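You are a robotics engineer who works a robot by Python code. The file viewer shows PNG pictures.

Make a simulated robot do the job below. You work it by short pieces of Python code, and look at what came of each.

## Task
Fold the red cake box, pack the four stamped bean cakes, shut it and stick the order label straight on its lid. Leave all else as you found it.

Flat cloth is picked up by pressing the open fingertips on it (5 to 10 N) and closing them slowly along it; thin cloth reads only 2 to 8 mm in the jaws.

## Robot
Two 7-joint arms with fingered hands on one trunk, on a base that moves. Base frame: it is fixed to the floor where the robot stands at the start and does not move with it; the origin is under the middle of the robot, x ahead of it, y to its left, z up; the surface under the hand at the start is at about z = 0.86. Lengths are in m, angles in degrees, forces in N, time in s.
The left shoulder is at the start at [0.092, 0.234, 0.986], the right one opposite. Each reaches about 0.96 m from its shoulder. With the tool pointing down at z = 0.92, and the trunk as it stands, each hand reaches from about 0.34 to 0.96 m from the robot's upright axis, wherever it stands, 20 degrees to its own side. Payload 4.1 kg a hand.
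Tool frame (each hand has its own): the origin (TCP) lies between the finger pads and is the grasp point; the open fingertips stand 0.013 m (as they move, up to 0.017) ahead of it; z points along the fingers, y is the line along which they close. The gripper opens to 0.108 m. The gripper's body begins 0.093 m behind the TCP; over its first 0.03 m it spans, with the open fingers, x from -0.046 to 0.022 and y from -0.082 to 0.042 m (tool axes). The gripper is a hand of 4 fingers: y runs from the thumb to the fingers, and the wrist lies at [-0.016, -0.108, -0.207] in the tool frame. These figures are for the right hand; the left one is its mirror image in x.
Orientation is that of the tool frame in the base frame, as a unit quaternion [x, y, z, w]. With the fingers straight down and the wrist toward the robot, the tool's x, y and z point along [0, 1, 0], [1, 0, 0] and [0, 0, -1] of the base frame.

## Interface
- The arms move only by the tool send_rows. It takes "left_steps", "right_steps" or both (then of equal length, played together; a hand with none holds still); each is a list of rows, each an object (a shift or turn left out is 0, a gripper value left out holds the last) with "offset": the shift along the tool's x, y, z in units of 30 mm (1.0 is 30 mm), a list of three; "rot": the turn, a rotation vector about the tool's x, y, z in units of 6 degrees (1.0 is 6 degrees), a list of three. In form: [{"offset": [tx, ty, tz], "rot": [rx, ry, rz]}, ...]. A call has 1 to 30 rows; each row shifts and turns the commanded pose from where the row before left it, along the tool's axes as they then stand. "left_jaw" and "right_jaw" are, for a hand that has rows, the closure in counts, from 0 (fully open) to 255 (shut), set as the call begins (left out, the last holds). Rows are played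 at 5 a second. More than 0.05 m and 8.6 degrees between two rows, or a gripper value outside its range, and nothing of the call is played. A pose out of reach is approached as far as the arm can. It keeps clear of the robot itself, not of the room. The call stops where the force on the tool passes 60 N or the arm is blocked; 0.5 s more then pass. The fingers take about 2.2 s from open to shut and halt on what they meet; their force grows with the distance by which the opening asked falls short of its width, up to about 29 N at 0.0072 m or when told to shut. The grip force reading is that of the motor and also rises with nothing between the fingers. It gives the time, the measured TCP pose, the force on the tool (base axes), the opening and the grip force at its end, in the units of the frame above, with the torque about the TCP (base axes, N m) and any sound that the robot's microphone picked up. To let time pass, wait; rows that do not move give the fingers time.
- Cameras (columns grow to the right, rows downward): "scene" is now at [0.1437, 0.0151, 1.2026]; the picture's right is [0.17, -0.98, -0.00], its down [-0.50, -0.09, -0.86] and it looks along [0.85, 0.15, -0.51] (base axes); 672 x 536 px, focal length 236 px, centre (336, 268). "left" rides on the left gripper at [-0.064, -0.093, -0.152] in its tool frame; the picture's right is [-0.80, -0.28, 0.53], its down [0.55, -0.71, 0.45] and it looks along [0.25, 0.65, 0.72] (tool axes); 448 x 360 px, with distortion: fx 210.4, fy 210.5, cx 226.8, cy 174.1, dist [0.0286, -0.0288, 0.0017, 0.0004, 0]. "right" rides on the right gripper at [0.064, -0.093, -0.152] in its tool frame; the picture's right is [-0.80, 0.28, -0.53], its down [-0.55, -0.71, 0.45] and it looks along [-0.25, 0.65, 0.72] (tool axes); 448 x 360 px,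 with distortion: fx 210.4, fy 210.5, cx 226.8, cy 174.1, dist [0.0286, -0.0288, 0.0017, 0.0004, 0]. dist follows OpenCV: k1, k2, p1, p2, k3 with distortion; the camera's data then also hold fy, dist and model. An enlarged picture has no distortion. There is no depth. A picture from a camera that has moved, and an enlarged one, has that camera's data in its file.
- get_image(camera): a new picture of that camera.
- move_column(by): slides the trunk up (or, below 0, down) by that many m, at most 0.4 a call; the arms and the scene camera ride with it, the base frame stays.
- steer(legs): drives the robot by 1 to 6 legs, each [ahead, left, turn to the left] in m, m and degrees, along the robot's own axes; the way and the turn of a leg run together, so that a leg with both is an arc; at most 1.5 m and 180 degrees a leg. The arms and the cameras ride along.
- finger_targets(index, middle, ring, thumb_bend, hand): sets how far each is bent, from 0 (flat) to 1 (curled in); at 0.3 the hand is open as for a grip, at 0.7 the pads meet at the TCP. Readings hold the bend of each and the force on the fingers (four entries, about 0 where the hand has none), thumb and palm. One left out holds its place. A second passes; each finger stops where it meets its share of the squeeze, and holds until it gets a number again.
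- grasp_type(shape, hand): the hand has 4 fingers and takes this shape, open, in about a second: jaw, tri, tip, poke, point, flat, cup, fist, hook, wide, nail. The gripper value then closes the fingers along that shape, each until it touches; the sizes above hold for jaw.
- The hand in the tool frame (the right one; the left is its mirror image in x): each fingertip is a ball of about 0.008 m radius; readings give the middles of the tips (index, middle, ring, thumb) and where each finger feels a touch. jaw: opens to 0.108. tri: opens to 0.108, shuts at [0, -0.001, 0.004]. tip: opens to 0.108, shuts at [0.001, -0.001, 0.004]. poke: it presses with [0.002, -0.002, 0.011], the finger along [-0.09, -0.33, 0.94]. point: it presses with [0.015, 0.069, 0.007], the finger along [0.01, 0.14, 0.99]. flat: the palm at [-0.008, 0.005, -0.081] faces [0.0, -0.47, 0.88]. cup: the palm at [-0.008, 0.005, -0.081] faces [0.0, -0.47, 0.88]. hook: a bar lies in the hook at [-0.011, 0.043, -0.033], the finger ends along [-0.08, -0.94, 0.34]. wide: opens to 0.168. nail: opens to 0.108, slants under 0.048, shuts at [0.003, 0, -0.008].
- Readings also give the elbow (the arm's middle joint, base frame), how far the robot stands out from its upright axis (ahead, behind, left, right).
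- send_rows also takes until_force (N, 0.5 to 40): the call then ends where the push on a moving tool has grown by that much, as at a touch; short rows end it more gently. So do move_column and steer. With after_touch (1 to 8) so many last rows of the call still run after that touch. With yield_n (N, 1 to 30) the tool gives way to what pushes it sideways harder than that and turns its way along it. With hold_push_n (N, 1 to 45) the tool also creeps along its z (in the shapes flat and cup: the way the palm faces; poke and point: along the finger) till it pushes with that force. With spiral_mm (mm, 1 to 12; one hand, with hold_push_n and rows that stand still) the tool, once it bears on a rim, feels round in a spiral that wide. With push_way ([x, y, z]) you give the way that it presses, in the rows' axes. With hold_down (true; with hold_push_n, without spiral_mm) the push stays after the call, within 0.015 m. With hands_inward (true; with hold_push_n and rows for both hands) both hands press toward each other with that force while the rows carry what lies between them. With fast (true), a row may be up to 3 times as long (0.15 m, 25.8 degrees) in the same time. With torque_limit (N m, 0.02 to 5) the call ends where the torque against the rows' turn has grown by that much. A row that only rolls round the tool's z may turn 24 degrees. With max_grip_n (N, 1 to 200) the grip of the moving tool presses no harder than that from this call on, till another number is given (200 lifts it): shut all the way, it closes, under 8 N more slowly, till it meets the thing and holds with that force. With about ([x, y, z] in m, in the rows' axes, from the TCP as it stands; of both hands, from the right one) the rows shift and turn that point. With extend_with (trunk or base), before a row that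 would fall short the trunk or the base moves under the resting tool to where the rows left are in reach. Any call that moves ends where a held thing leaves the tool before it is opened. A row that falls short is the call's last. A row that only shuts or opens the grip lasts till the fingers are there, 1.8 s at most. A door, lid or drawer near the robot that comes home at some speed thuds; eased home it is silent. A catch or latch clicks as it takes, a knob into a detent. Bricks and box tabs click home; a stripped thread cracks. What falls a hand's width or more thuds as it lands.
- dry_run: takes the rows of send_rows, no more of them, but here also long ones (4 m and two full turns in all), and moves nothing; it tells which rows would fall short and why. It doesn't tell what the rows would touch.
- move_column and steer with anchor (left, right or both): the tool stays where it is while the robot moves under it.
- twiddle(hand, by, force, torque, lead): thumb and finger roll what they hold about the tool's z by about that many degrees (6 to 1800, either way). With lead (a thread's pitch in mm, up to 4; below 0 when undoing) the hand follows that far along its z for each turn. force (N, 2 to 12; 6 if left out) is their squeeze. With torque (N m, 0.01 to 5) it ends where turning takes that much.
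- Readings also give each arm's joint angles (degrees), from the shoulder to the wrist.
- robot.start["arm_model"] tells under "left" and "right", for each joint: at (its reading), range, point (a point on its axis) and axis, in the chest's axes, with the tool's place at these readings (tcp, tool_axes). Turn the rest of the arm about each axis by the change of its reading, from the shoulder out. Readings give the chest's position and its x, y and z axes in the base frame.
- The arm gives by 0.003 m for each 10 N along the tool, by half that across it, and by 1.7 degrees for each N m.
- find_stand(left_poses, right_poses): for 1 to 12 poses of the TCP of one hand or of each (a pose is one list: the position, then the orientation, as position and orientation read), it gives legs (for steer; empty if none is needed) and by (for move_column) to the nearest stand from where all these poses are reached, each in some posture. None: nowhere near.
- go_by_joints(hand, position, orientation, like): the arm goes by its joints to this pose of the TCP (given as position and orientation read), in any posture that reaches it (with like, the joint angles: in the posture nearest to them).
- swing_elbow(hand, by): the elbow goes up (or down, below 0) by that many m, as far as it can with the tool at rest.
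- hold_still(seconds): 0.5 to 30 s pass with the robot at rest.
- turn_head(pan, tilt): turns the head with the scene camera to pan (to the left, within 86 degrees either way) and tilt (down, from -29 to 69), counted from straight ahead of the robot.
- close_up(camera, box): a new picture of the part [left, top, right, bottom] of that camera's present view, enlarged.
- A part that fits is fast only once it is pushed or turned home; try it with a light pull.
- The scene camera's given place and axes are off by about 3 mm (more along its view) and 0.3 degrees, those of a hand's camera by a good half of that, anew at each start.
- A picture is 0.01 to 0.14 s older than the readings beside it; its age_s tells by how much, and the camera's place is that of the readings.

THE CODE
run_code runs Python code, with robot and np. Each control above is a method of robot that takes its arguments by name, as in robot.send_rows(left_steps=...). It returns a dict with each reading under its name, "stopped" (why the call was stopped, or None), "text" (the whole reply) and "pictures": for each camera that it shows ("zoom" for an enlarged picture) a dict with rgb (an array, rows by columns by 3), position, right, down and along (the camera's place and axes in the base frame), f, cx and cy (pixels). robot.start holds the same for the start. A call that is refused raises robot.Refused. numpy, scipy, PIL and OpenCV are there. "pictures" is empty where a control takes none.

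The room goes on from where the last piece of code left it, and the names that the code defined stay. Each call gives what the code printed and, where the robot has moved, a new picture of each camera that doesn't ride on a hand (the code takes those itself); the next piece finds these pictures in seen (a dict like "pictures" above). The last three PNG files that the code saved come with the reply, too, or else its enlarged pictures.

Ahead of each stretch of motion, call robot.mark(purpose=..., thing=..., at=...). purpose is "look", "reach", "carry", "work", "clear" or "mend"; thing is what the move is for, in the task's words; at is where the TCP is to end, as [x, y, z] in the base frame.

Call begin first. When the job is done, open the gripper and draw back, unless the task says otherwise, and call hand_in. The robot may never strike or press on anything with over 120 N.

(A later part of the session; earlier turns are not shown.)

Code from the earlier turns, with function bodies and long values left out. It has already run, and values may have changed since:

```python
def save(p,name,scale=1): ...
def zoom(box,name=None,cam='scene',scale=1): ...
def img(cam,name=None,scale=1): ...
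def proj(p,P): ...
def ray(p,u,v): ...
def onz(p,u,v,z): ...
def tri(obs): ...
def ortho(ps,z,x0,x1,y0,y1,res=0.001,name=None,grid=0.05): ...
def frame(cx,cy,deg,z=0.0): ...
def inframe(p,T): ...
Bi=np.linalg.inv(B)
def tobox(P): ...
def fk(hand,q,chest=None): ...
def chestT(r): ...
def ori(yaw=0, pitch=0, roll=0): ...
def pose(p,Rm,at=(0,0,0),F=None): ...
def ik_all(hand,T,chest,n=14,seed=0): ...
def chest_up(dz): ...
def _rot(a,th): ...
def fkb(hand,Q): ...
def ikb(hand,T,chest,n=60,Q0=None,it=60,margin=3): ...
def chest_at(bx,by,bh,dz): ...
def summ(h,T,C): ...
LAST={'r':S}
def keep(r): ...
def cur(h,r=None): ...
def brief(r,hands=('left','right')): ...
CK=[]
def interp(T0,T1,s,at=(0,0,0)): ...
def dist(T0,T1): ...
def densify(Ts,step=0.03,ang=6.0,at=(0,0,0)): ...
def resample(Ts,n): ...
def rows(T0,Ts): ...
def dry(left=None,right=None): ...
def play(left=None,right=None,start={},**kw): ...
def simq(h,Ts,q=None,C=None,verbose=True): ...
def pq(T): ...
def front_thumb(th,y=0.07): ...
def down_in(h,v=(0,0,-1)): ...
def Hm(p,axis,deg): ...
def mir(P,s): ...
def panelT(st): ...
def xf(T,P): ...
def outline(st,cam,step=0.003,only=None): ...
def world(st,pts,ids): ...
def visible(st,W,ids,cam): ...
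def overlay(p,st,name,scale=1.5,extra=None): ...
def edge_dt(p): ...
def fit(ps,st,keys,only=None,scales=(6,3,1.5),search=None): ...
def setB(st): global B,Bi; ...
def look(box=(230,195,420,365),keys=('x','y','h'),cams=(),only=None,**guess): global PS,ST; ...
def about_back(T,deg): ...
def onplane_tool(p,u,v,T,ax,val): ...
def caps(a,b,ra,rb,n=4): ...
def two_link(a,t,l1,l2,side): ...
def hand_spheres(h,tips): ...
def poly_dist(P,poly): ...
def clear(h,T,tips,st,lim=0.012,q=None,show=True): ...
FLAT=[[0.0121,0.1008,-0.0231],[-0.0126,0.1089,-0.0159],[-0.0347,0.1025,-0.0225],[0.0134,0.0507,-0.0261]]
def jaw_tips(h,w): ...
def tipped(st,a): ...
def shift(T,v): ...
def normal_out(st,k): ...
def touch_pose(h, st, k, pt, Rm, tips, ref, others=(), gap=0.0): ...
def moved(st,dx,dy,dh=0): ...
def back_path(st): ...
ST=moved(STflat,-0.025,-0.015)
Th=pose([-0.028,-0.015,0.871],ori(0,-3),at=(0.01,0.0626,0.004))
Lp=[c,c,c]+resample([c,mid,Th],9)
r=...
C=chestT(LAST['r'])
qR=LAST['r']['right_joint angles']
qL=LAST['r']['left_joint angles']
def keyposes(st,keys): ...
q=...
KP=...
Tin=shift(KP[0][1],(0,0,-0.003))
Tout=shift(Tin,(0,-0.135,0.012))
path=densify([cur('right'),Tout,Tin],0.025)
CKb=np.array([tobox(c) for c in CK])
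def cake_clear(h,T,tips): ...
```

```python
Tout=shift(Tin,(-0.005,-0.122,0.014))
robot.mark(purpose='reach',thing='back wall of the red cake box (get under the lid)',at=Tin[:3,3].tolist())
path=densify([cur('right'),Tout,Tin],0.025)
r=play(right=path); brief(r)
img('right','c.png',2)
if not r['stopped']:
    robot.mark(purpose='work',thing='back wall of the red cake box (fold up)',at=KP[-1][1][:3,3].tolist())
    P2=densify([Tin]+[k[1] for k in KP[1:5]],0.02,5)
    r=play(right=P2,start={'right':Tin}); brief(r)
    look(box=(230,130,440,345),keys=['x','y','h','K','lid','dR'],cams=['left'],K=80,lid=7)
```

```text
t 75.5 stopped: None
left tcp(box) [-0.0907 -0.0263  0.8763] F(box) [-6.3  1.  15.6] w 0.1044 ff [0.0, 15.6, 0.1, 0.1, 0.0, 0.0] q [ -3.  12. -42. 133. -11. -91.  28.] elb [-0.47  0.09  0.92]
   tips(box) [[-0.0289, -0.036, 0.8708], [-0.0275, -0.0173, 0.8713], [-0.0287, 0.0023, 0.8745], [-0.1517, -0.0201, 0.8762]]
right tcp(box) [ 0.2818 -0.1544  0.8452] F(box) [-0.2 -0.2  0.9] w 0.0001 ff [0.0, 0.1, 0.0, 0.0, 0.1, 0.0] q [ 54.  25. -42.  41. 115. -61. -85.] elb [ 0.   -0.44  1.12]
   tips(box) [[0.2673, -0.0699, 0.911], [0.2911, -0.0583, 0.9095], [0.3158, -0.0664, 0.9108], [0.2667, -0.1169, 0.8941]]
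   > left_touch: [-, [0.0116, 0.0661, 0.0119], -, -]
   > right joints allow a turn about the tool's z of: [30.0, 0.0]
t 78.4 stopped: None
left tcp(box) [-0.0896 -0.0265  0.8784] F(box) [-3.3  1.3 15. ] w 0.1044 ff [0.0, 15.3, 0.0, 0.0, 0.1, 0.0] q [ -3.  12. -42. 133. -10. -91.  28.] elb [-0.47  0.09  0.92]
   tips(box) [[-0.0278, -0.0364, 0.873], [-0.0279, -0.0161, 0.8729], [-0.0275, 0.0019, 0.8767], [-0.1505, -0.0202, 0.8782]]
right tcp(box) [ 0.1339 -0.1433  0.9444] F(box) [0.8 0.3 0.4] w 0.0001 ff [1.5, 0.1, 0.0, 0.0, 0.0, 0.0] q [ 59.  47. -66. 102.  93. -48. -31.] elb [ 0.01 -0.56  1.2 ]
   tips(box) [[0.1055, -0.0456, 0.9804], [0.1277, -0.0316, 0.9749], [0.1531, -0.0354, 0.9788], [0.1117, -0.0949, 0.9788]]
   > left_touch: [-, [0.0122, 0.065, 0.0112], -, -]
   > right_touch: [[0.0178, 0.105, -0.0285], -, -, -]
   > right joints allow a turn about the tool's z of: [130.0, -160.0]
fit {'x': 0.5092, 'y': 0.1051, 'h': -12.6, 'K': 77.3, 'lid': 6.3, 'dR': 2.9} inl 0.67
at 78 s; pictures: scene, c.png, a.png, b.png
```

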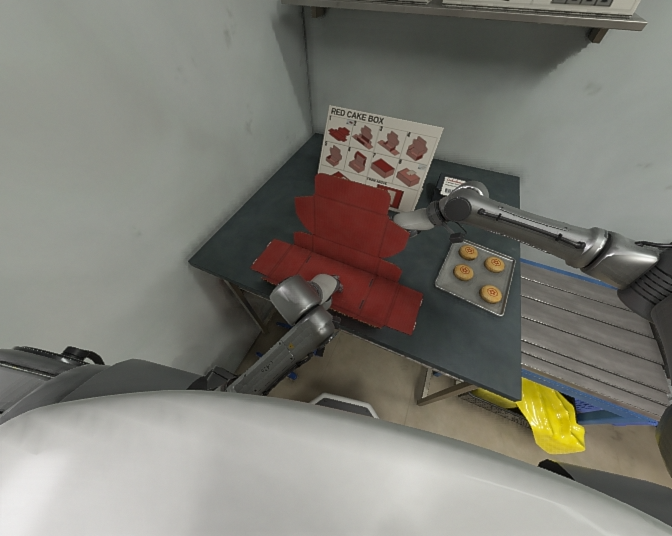

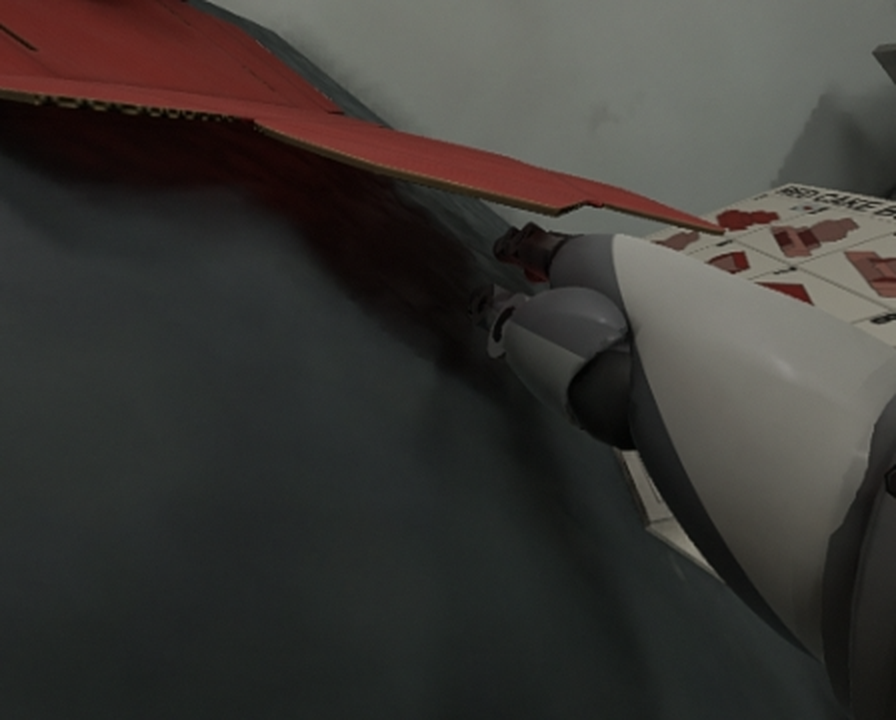

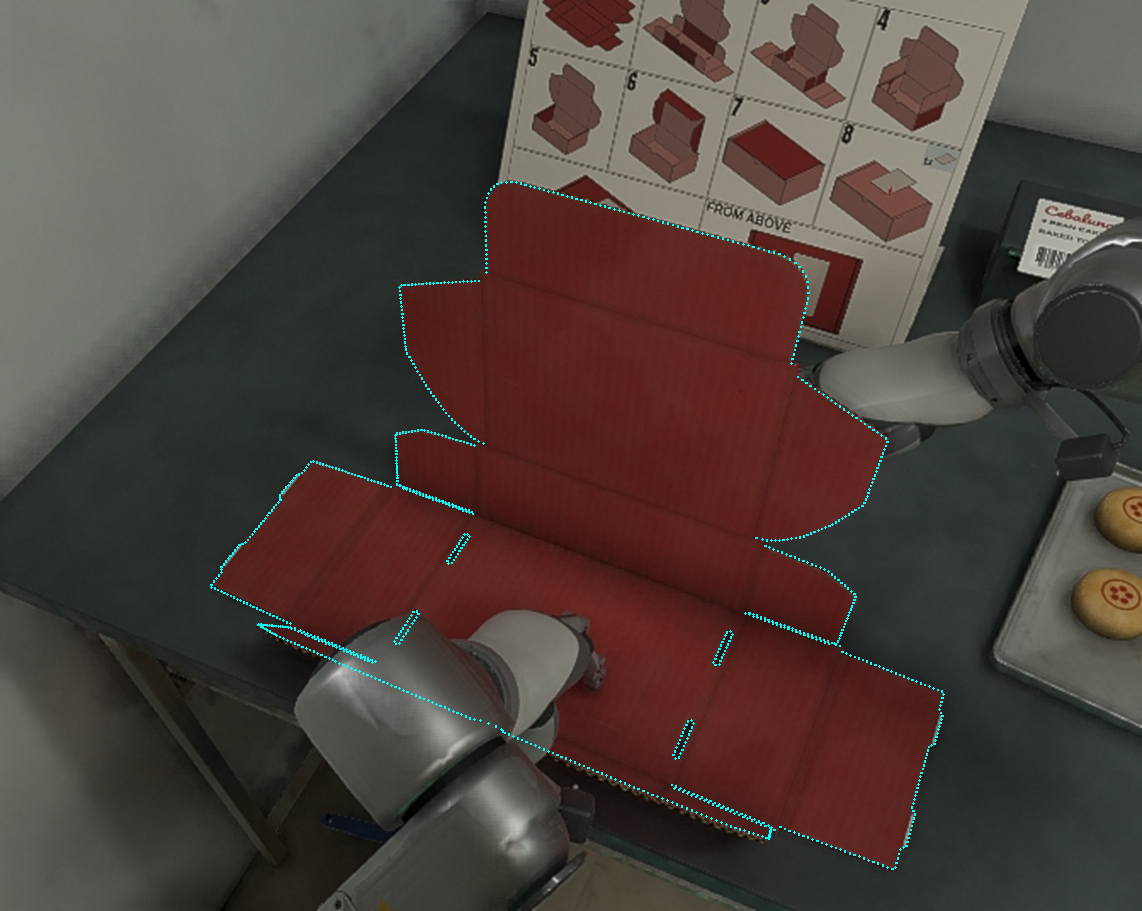

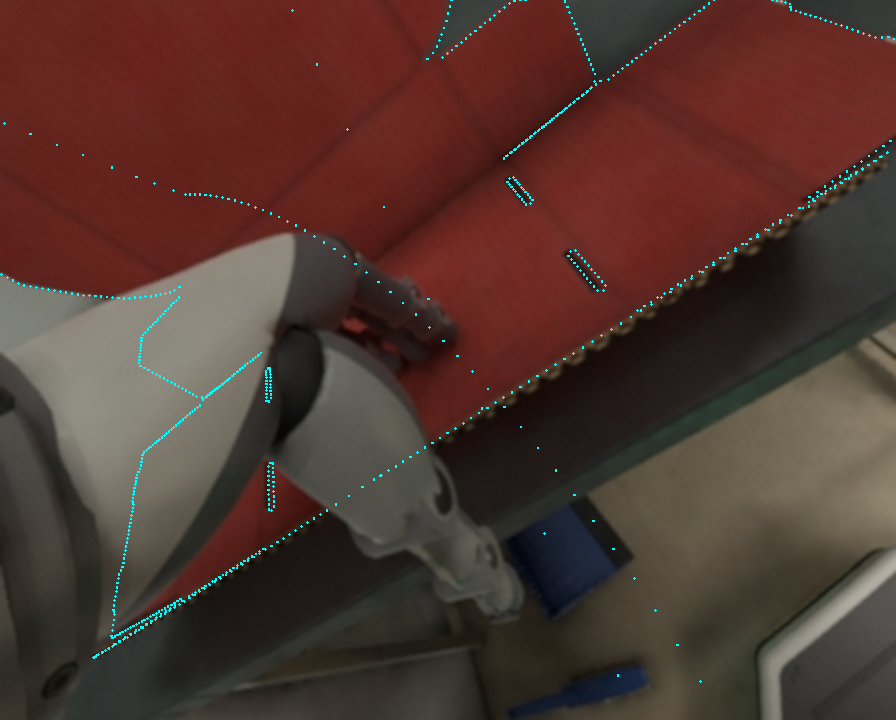

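```python
KP2=keyposes(ST,[(95,6,0.098,-0.05,102,-2,0),(110,4,0.078,-0.05,102,-8,0),(125,3,0.060,-0.05,100,-12,0)])
P3=densify([P2[-1]]+[k[1] for k in KP2],0.012,4)
r=play(right=P3,start={'right':P2[-1]}); brief(r)
look(box=(230,160,440,345),keys=['x','y','h','K','lid'],K=123,lid=3)
c=cur('left')
Lout=densify([c,shift(c,(-0.005,0,0.025)),shift(c,(-0.012,0.255,0.03))],0.03)
o=simq('left',Lout)
for T,(q,e) in zip(Lout,o): print(clear('left',T,jaw_tips('left',0.108),ST,0.008,q=q))
print([x for K in(130,140,150,160) for x in clear('left',Lout[-1],jaw_tips('left',0.108),{**ST,'K':K},0.02,q=o[-1][0])])
```

```text
t 80.1 stopped: None
left tcp(box) [-0.0899 -0.0261  0.878 ] F(box) [-1.7  1.2 15.9] w 0.1042 ff [0.0, 15.7, 0.1, 0.0, 0.1, 0.0] q [ -3.  12. -42. 133. -10. -91.  28.] elb [-0.47  0.09  0.92]
   tips(box) [[-0.0282, -0.0362, 0.8726], [-0.0282, -0.0159, 0.8725], [-0.0277, 0.0021, 0.8763], [-0.1508, -0.0195, 0.8778]]
right tcp(box) [ 0.0832 -0.1471  0.9133] F(box) [1.  0.8 2.8] w 0.0001 ff [2.4, 0.0, 0.0, 0.0, 0.0, 0.0] q [ 63.  44. -77. 109.  76. -56. -11.] elb [ 0.02 -0.53  1.21]
   tips(box) [[0.0502, -0.0427, 0.9194], [0.0757, -0.0314, 0.9102], [0.1008, -0.0336, 0.9163], [0.0594, -0.0911, 0.9313]]
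   > left_touch: [-, [0.0117, 0.0651, 0.0122], -, -]
   > right_touch: [[0.0191, 0.1106, -0.0263], -, -, -]
   > right joints allow a turn about the tool's z of: [110.0, -170.0]
fit {'x': 0.5092, 'y': 0.1046, 'h': -12.9, 'K': 121.0, 'lid': 4.5} inl 0.75
    [ -1.  11. -41. 136. -10. -97.  27.] [-0.46  0.09  0.92]
    [ -2.  14. -37. 138.  -6. -96.  26.] [-0.46  0.11  0.92]
    [ -2.  17. -33. 139.  -2. -95.  24.] [-0.47  0.13  0.93]
    [ -3.  19. -29. 139.   3. -93.  23.] [-0.48  0.14  0.93]
    [ -3.  22. -25. 139.   7. -92.  22.] [-0.48  0.16  0.94]
    [ -4.  25. -20. 139.  12. -90.  20.] [-0.49  0.18  0.94]
    [ -5.  27. -16. 138.  17. -88.  19.] [-0.5   0.19  0.95]
    [ -5.  29. -12. 137.  21. -86.  17.] [-0.51  0.21  0.96]
    [ -6.  32.  -8. 135.  26. -85.  15.] [-0.51  0.22  0.97]
    [ -6.  34.  -4. 133.  30. -83.  13.] [-0.52  0.24  0.98]
    [ -6.  34.  -4. 133.  30. -83.  13.] [-0.52  0.24  0.98]
[(0, 'table', 'arm')]
[(3, 'table', 'arm')]
[(8, 'table', 'arm')]
[]
[]
[]
[]
[]
[]
[]
[]
at 80 s; pictures: scene, a.png
```

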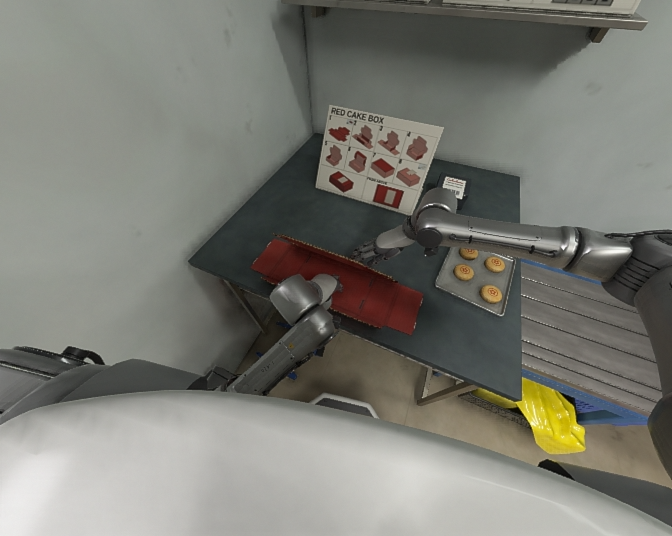

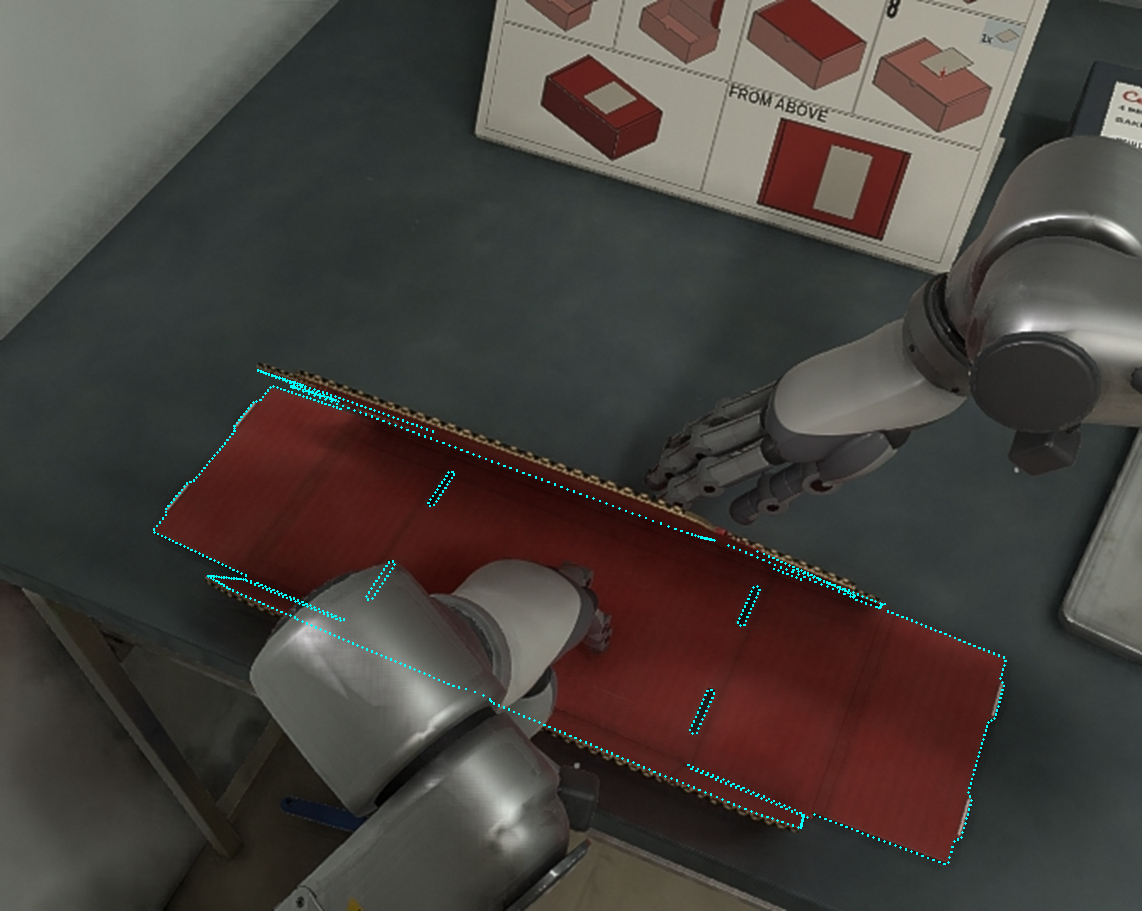

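```python
KP3=keyposes(ST,[(132,0,0.058,-0.05,99,-13,0)])
P4=densify([P3[-1],KP3[0][1]],0.006,4)
r=play(right=P4,start={'right':P3[-1]}); brief(r,['right'])
robot.mark(purpose='clear',thing='red cake box floor',at=Lout[-1][:3,3].tolist())
c=cur('left')
r=play(left=[shift(c,(0,0,z)) for z in (0.003,0.007,0.014,0.022,0.03)]); brief(r)
look(box=(230,160,440,345),keys=['x','y','h','K','lid'],cams=['right'],K=127,lid=2)
```

```text
t 81.2 stopped: None
right tcp(box) [ 0.0761 -0.1474  0.91  ] F(box) [ 2.2 -0.7  2.7] w 0.1037 ff [3.0, 0.1, 0.0, 0.0, 0.0, 0.0] q [ 63.  44. -78. 110.  73. -57.  -7.] elb [ 0.02 -0.53  1.2 ]
   tips(box) [[0.0475, -0.0441, 0.9131], [0.0708, -0.0316, 0.9051], [0.0959, -0.0342, 0.9113], [0.0533, -0.0906, 0.927]]
   > left_touch: [-, [0.0121, 0.0653, 0.0127], -, -]
   > right_touch: [[0.0174, 0.1098, -0.0241], -, -, -]
   > right joints allow a turn about the tool's z of: [100.0, -180.0]
t 82.7 stopped: None
left tcp(box) [-0.0908 -0.0263  0.899 ] F(box) [-0.9  1.3  0.9] w 0.1043 ff [0.1, 0.1, 0.0, 0.1, 0.8, 0.0] q [  1.  13. -43. 136.  -7. -98.  30.] elb [-0.44  0.11  0.92]
   tips(box) [[-0.0293, -0.0362, 0.8916], [-0.0304, -0.0176, 0.8916], [-0.0288, 0.0022, 0.895], [-0.153, -0.018, 0.8996]]
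right tcp(box) [ 0.0764 -0.1478  0.9101] F(box) [ 2.5 -0.  -0.1] w 0.1037 ff [1.9, 0.0, 0.1, 0.0, 0.0, 0.0] q [ 63.  44. -78. 111.  73. -57.  -7.] elb [ 0.02 -0.53  1.2 ]
   tips(box) [[0.0477, -0.0456, 0.9122], [0.0711, -0.032, 0.905], [0.0962, -0.0346, 0.9113], [0.0536, -0.091, 0.927]]
   > left_touch: [-, -, -, [0.0021, -0.0451, -0.0239]]
   > right_touch: [[0.0174, 0.1102, -0.0244], -, -, -]
   > left joints allow a turn about the tool's z of: [320.0, -50.0]
fit {'x': 0.4838, 'y': 0.1111, 'h': -15.4, 'K': 102.1, 'lid': 26.8} inl 0.49
at 83 s; pictures: scene, a.png, b.png
```

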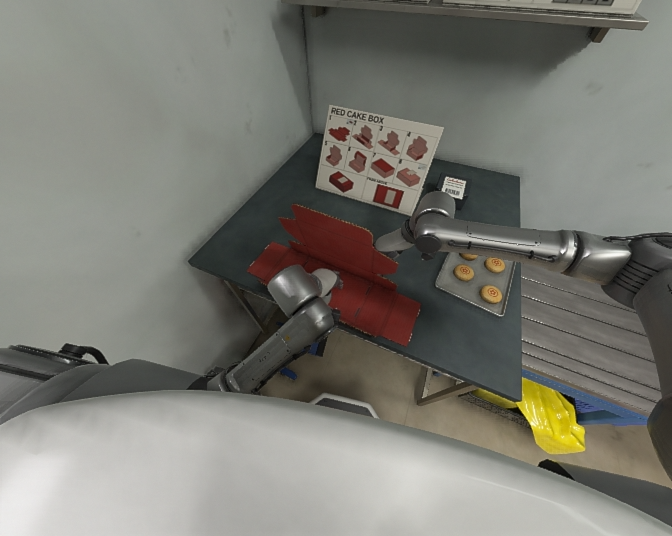

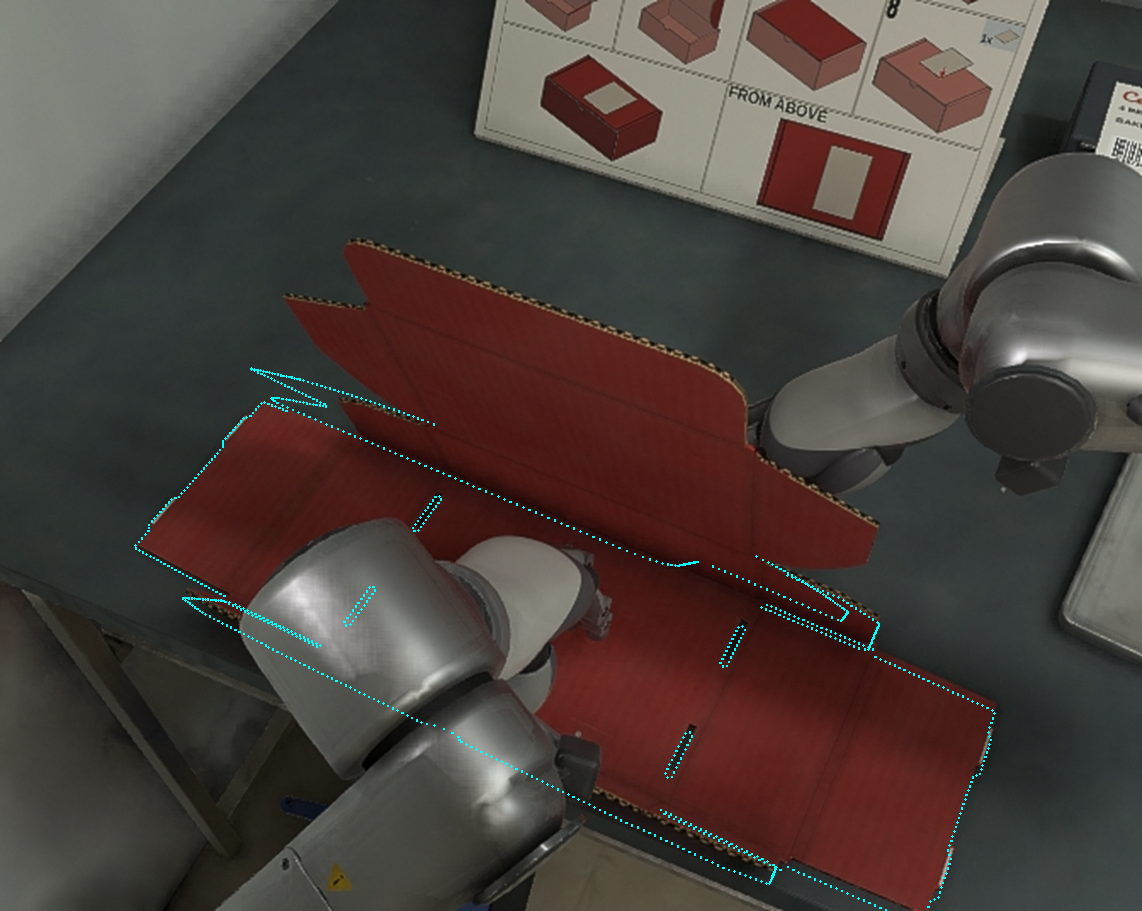

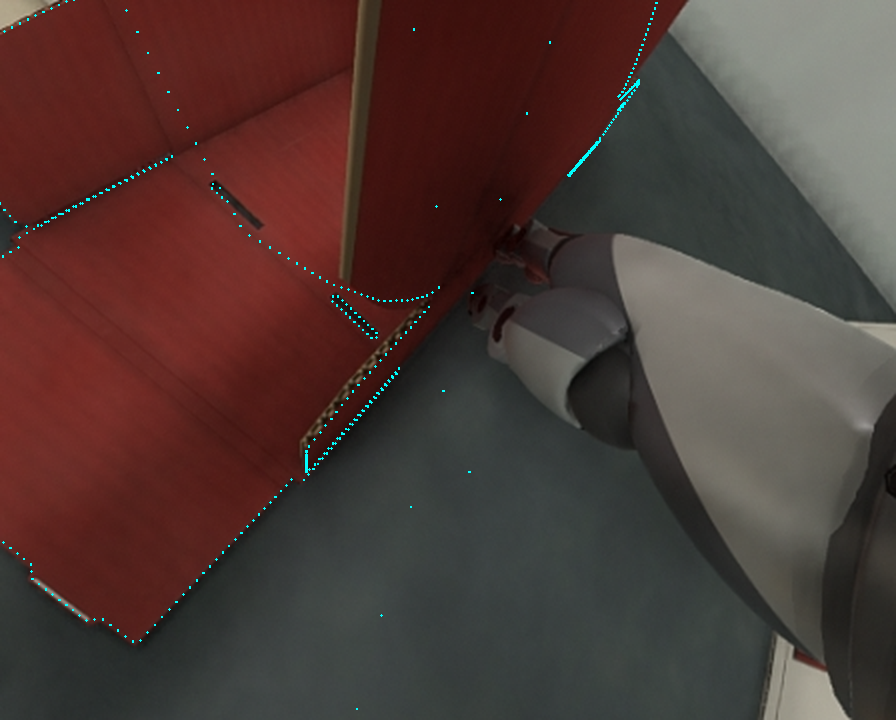

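```python
def proj(p,P):
    P=np.asarray(P,float); d=P-p['position']
    x=d@p['right']; y=d@p['down']; z=d@p['along']
    x=x/z; y=y/z
    if 'dist' in p and p['dist'] is not None:
        k1,k2,p1,p2,k3=p['dist']; r2=np.minimum(x*x+y*y,2.2)
        f=1+k1*r2+k2*r2*r2+k3*r2**3
        x,y=x*f+2*p1*x*y+p2*(r2+2*x*x), y*f+p1*(r2+2*y*y)+2*p2*x*y
    return np.stack([p['cx']+p['f']*x,p['cy']+p.get('fy',p['f'])*y],-1)
look(box=(230,160,440,360),keys=['x','y','h','K','lid','F'],cams=['right'],K=100,lid=2,F=70,h=-14.5)
brief(LAST['r'])
```

```text
fit {'x': 0.484, 'y': 0.1123, 'h': -15.2, 'K': 101.3, 'lid': 1.2, 'F': 65.3} inl 0.72
t 82.7 stopped: None
left tcp(box) [-0.0634 -0.0307  0.899 ] F(box) [-1.   1.3  0.9] w 0.1043 ff [0.1, 0.1, 0.0, 0.1, 0.8, 0.0] q [  1.  13. -43. 136.  -7. -98.  30.] elb [-0.42  0.09  0.92]
   tips(box) [[-0.0014, -0.0381, 0.8916], [-0.0034, -0.0196, 0.8916], [-0.0025, 0.0002, 0.895], [-0.1258, -0.0249, 0.8996]]
right tcp(box) [ 0.1086 -0.1455  0.9101] F(box) [ 2.5  0.1 -0.1] w 0.1037 ff [1.9, 0.0, 0.1, 0.0, 0.0, 0.0] q [ 63.  44. -78. 111.  73. -57.  -7.] elb [ 0.07 -0.53  1.2 ]
   tips(box) [[0.0758, -0.0445, 0.9122], [0.0987, -0.03, 0.905], [0.1238, -0.0316, 0.9113], [0.0835, -0.0897, 0.927]]
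   > left_touch: [-, -, -, [0.0021, -0.0451, -0.0239]]
   > right_touch: [[0.0174, 0.1102, -0.0244], -, -, -]
   > left joints allow a turn about the tool's z of: [320.0, -50.0]
at 83 s; pictures: a.png, b.png
```

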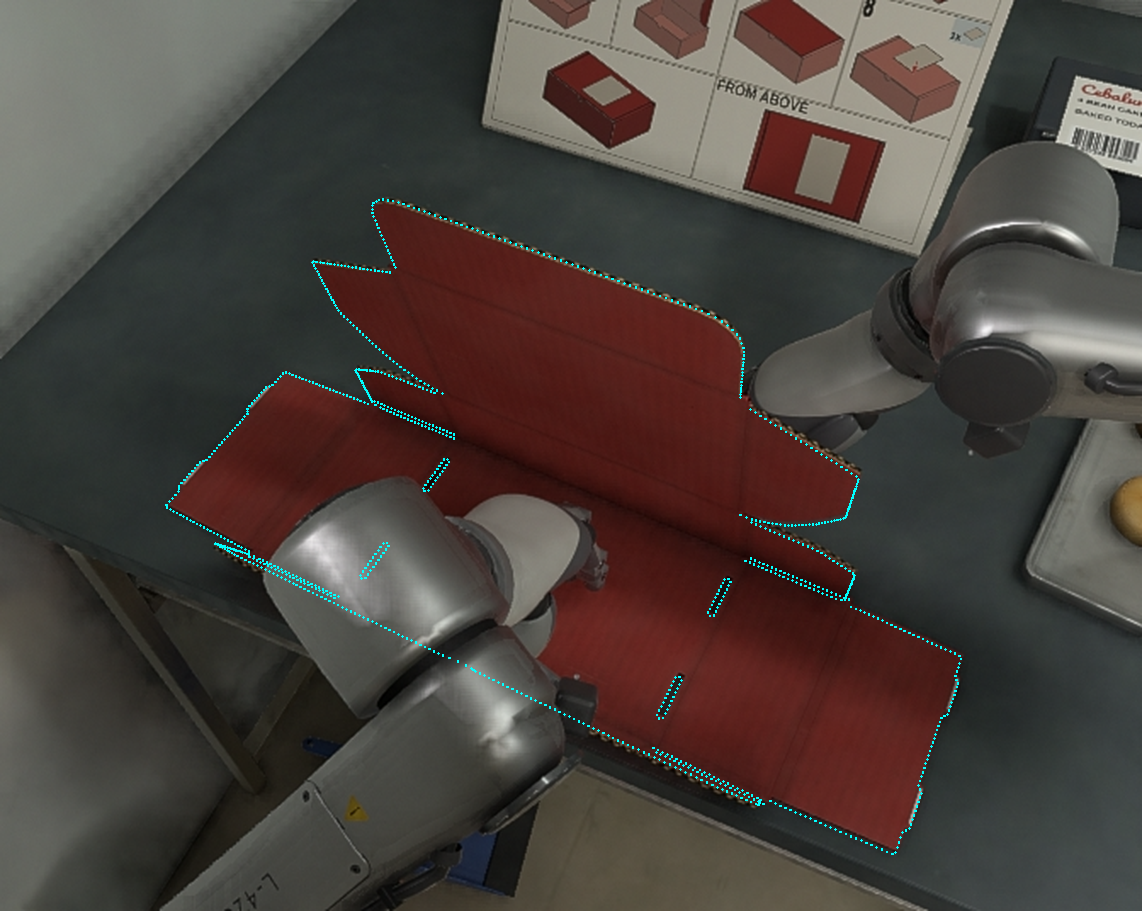

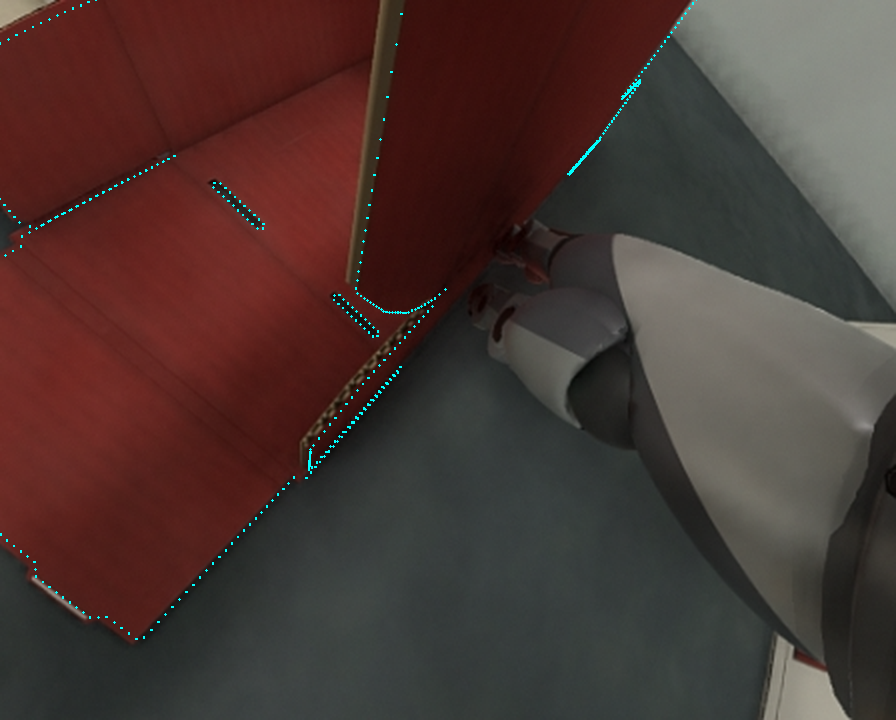

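```python
KB=keyposes(ST,[(88,2,0.07,-0.045,101,-4,0),(74,0,0.085,-0.045,100,4,0),(60,0,0.10,-0.048,98,12,0)])
Pb=densify([cur('right')]+[k[1] for k in KB],0.015,5)
robot.mark(purpose='mend',thing='back wall of the red cake box (let it relax, blank slid)',at=Pb[-1][:3,3].tolist())
r=play(right=Pb); brief(r)
look(box=(230,160,440,360),keys=['x','y','h','K','lid','F'],K=62,lid=0,F=60)
c=cur('left')
Th=pose([-0.005,0.225,0.873],ori(0,-3),at=(0.01,0.0626,0.004))
Lout=densify([c,pose([-0.016,-0.005,0.893],ori(0,-3),at=(0.01,0.0626,0.004)),pose([-0.016,0.2,0.89],ori(0,-3),at=(0.01,0.0626,0.004)),Th],0.035)
o=simq('left',Lout)
for T,(q,e) in zip(Lout,o): print(clear('left',T,jaw_tips('left',0.108),ST,0.004,q=q))
print([x for K in(110,120,130,140,150,160) for x in clear('left',Lout[-1],jaw_tips('left',0.108),{**ST,'K':K},0.02,q=o[-1][0]) if x[1] in('lid','dL','eKL','tuck')])
```

```text
t 85.4 stopped: None
left tcp(box) [-0.063  -0.0301  0.8992] F(box) [-0.7 -0.2  0. ] w 0.1026 ff [0.0, 0.1, 0.0, 0.0, 0.1, 0.0] q [  1.  14. -42. 136.  -7. -98.  30.] elb [-0.42  0.09  0.92]
   tips(box) [[-0.0011, -0.0375, 0.8916], [-0.003, -0.019, 0.8917], [-0.0022, 0.0008, 0.8951], [-0.1243, -0.025, 0.9005]]
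right tcp(box) [ 0.1754 -0.1403  0.8885] F(box) [ 0.3  0.4 -0.4] w 0.0002 ff [0.1, 0.0, 0.0, 0.0, 0.0, 0.4] q [ 52.  46. -66.  96.  95. -40. -39.] elb [ 0.04 -0.57  1.16]
   tips(box) [[0.149, -0.047, 0.9363], [0.1727, -0.0325, 0.9314], [0.198, -0.0374, 0.9345], [0.155, -0.0954, 0.9284]]
   > right joints allow a turn about the tool's z of: [150.0, -160.0]
fit {'x': 0.4897, 'y': 0.1098, 'h': -15.3, 'K': 58.5, 'lid': 2.8, 'F': 59.5} inl 0.79
    [ -0.  16. -41. 138.  -4. -97.  28.] [-0.44  0.1   0.93]
    [ -1.  19. -36. 138.   1. -95.  27.] [-0.45  0.13  0.93]
    [ -1.  23. -31. 139.   6. -93.  25.] [-0.46  0.15  0.94]
    [ -2.  26. -26. 138.  11. -91.  23.] [-0.47  0.17  0.95]
    [ -3.  29. -21. 137.  17. -88.  21.] [-0.48  0.19  0.96]
    [ -4.  32. -16. 135.  22. -85.  19.] [-0.48  0.2   0.97]
    [ -4.  35. -12. 133.  27. -83.  16.] [-0.49  0.22  0.98]
    [ -3.  36. -10. 128.  29. -79.  13.] [-0.49  0.23  0.98]
    [ -3.  36. -10. 128.  29. -79.  13.] [-0.49  0.23  0.98]
[]
[]
[]
[]
[]
[]
[]
[(3, 'iL', 'index tip'), (3, 'iL', 'middle tip')]
[]
at 85 s; pictures: scene, a.png
```

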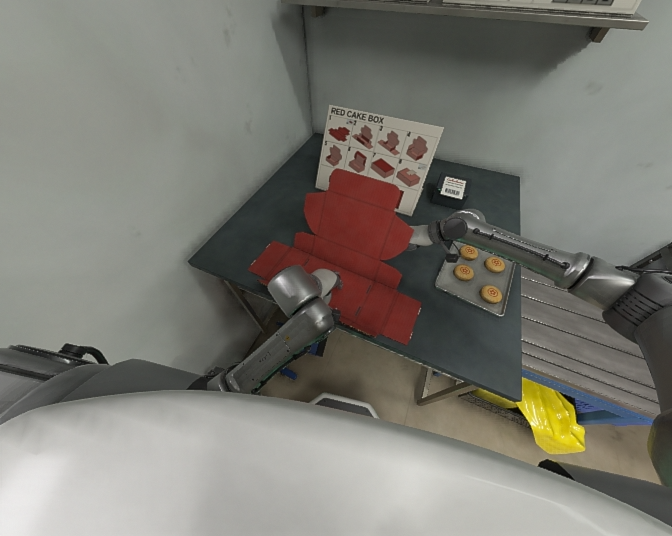

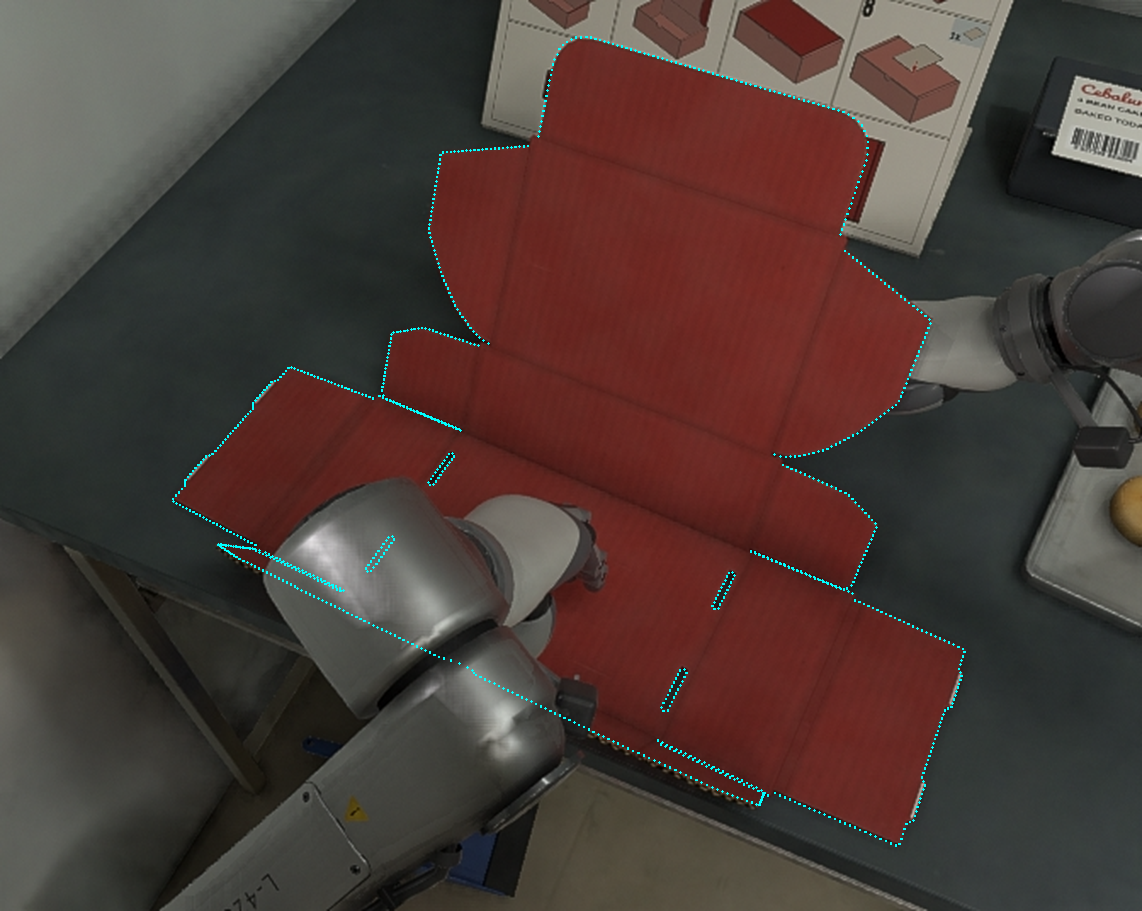

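```python
MID_L=(0.01,0.0626,0.004)
Th=pose([-0.005,0.225,0.873],ori(0,-3,2.8),at=MID_L)
Lout=densify([c,pose([-0.02,-0.018,0.893],ori(0,-3),at=MID_L),pose([-0.018,0.2,0.89],ori(0,-3,2),at=MID_L),Th],0.035)
robot.mark(purpose='work',thing='left side panel of the red cake box (hold it down)',at=Th[:3,3].tolist())
r=play(left=Lout,left_jaw=0); brief(r,['left'])
r=keep(robot.send_rows(left_steps=[{}]*7,hold_push_n=25,push_way=down_in('left'),hold_down=True)); brief(r,['left'])
look(box=(230,160,440,360),keys=['x','y','h','K','lid','F'],cams=['left'])
KP=keyposes(ST,[(70,3,0.105,-0.045,99,9,0),(82,4,0.108,-0.038,100,4,0),(95,6,0.11,-0.025,102,-2,0),(110,7,0.108,-0.015,103,-8,0),(124,7,0.10,-0.015,102,-12,0),(138,5,0.082,-0.02,99,-14,0),(152,3,0.064,-0.03,96,-15,0),(166,-4,0.058,-0.035,94,-15,0)])
q=LAST['r']['right_joint angles']; C=chestT(LAST['r'])
for K,T,info,s in KP:
    Q,el=ikb('right',T,C,Q0=[q]); q=Q[0] if len(Q) else q
    print(K,info,tobox(xf(T,FLAT[0])).round(3),Q.round(),clear('right',T,FLAT,s,0.006,q=q))
```

```text
t 88.3 stopped: None
left tcp(box) [-0.0698  0.2155  0.8795] F(box) [ 0.6  0.1 -0.5] w 0.1028 ff [0.1, 0.1, 0.0, 0.1, 0.0, 0.0] q [ -4.  36. -12. 129.  26. -79.  15.] elb [-0.49  0.23  0.99]
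   tips(box) [[-0.0082, 0.2063, 0.8716], [-0.0076, 0.2261, 0.8727], [-0.0079, 0.2443, 0.877], [-0.1309, 0.2227, 0.881]]
   > left joints allow a turn about the tool's z of: [240.0, -110.0]
t 90.2 stopped: None
left tcp(box) [-0.0665  0.2147  0.8752] F(box) [-6.4  1.8 24.6] w 0.102 ff [0.0, 24.8, 0.1, 0.1, 0.0, 0.1] q [ -5.  35. -12. 128.  23. -75.  14.] elb [-0.5   0.22  0.98]
   tips(box) [[-0.0045, 0.2056, 0.8704], [-0.0071, 0.2251, 0.8718], [-0.0046, 0.2437, 0.8763], [-0.1275, 0.2217, 0.8735]]
   > left_mean force: [-3.32, 1.78, 18.55]
   > left_touch: [-, [0.0054, 0.0616, 0.0124], -, -]
   > right_mean force: [-0.04, 0.06, -0.38]
   > left joints allow a turn about the tool's z of: [240.0, -110.0]
fit {'x': 0.4883, 'y': 0.1101, 'h': -16.1, 'K': 59.9, 'lid': 0.8, 'F': 57.7} inl 0.74
70 (6, ('dR', 'index')) [ 0.126 -0.045  0.955] [[ 55.  48. -68. 103.  90. -40. -30.]] [(0, 'lid', 'index'), (1, 'dR', 'index'), (1, 'dR', 'palm'), (6, 'lid', 'index tip')]
82 (0, None) [ 0.099 -0.038  0.967] [[ 59.  49. -71. 109.  83. -43. -19.]] [(0, 'lid', 'index'), (0, 'lid', 'index tip')]
95 (0, None) [ 0.073 -0.025  0.971] [[ 63.  47. -74. 112.  79. -49. -11.]] [(0, 'lid', 'index tip'), (2, 'lid', 'index')]
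110 (0, None) [ 0.045 -0.015  0.965] [[ 66.  44. -76. 115.  75. -55.  -4.]] [(0, 'lid', 'index tip'), (4, 'lid', 'index')]
124 (0, None) [ 0.026 -0.015  0.948] [[ 66.  42. -79. 117.  70. -58.   3.]] [(0, 'lid', 'index tip'), (6, 'lid', 'index')]
138 (0, None) [ 0.021 -0.02   0.922] [[ 64.  41. -81. 117.  65. -59.   8.]] [(0, 'lid', 'index tip'), (4, 'K', 'index tip')]
152 (0, None) [ 0.025 -0.03   0.899] [[ 62.  41. -82. 117.  62. -59.  11.]] [(0, 'K', 'index tip'), (3, 'K', 'middle tip'), (4, 'lid', 'index tip')]
166 (3, ('K', 'middle tip')) [ 0.024 -0.035  0.887] [[ 60.  41. -82. 118.  58. -59.  14.]] [(0, 'K', 'middle tip'), (3, 'K', 'index tip')]
at 90 s; pictures: scene, a.png, b.png
```

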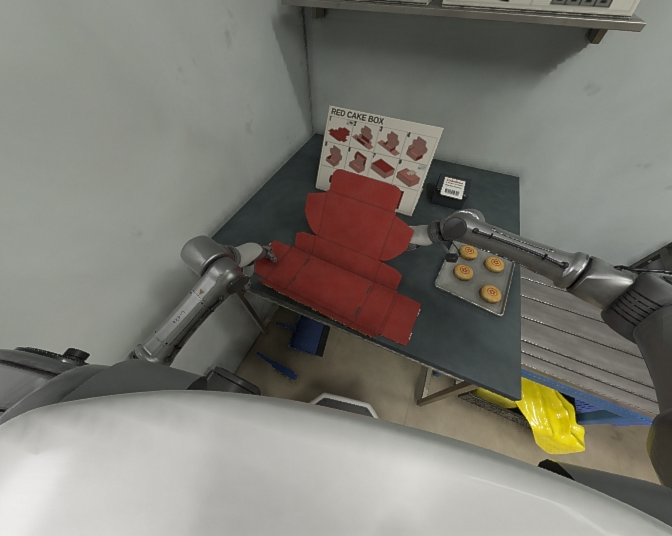

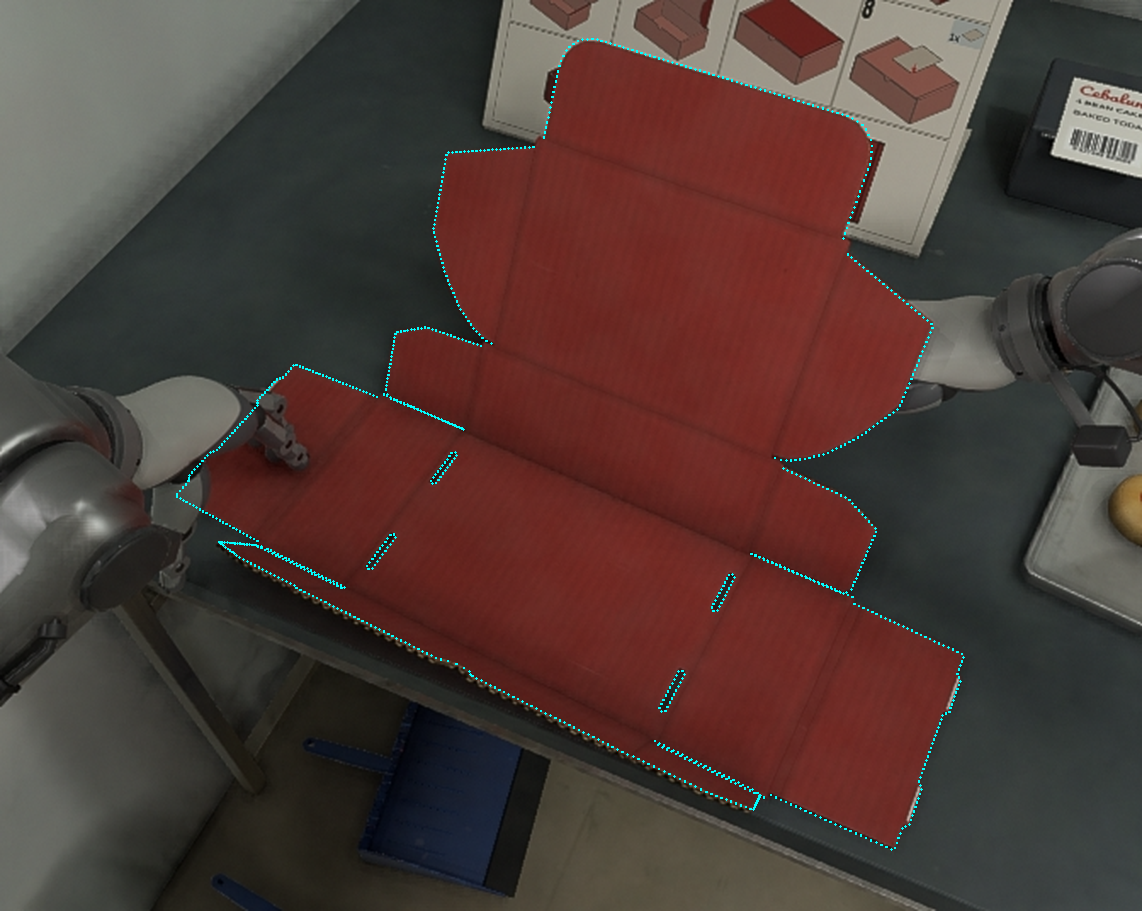

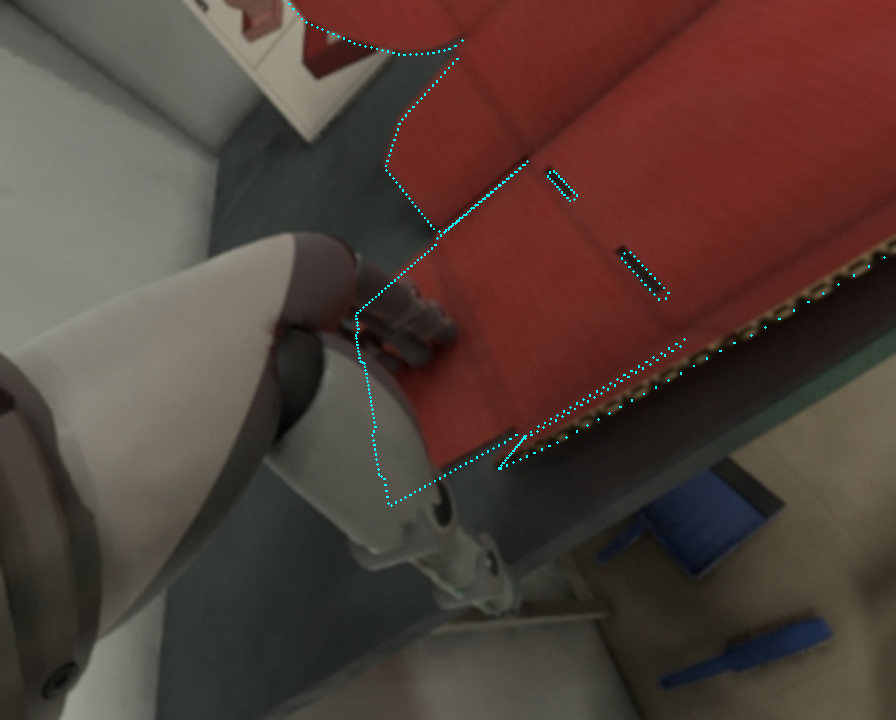

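```python
robot.mark(purpose='work',thing='back wall of the red cake box (overfold)',at=KP[-1][1][:3,3].tolist())
P=densify([cur('right')]+[k[1] for k in KP[:6]],0.016,5)
r=play(right=P); brief(r)
look(box=(230,180,440,380),keys=['x','y','h','K','lid'],cams=['left','right'],K=135,lid=5)
```

```text
t 93.6 stopped: None
left tcp(box) [-0.068   0.2137  0.8726] F(box) [-4.8  0.5 20. ] w 0.1028 ff [2.4, 17.8, 0.1, 0.0, 0.1, 0.1] q [ -5.  35. -12. 128.  23. -74.  14.] elb [-0.5   0.22  0.98]
   tips(box) [[-0.0062, 0.2059, 0.8691], [0.0048, 0.2245, 0.8704], [-0.0065, 0.2435, 0.8738], [-0.1291, 0.22, 0.8708]]
right tcp(box) [ 0.0501 -0.1208  0.9245] F(box) [ 1.3 -0.6  2.7] w 0.0002 ff [2.1, 0.0, 0.1, 0.0, 0.0, 0.0] q [ 64.  42. -80. 118.  66. -59.   8.] elb [ 0.08 -0.51  1.2 ]
   tips(box) [[0.0213, -0.0149, 0.9264], [0.0435, -0.0052, 0.9179], [0.0686, -0.0074, 0.9242], [0.0267, -0.0641, 0.9407]]
   > left_touch: [[-0.0089, 0.0626, 0.0094], [0.0045, 0.0782, 0.01], -, -]
   > right_touch: [[0.017, 0.1103, -0.0246], -, -, -]
   > right joints allow a turn about the tool's z of: [90.0, -190.0]
fit {'x': 0.4876, 'y': 0.1101, 'h': -19.4, 'K': 133.7, 'lid': 3.2} inl 0.75
at 94 s; pictures: scene, a.png, b.png, c.png
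```

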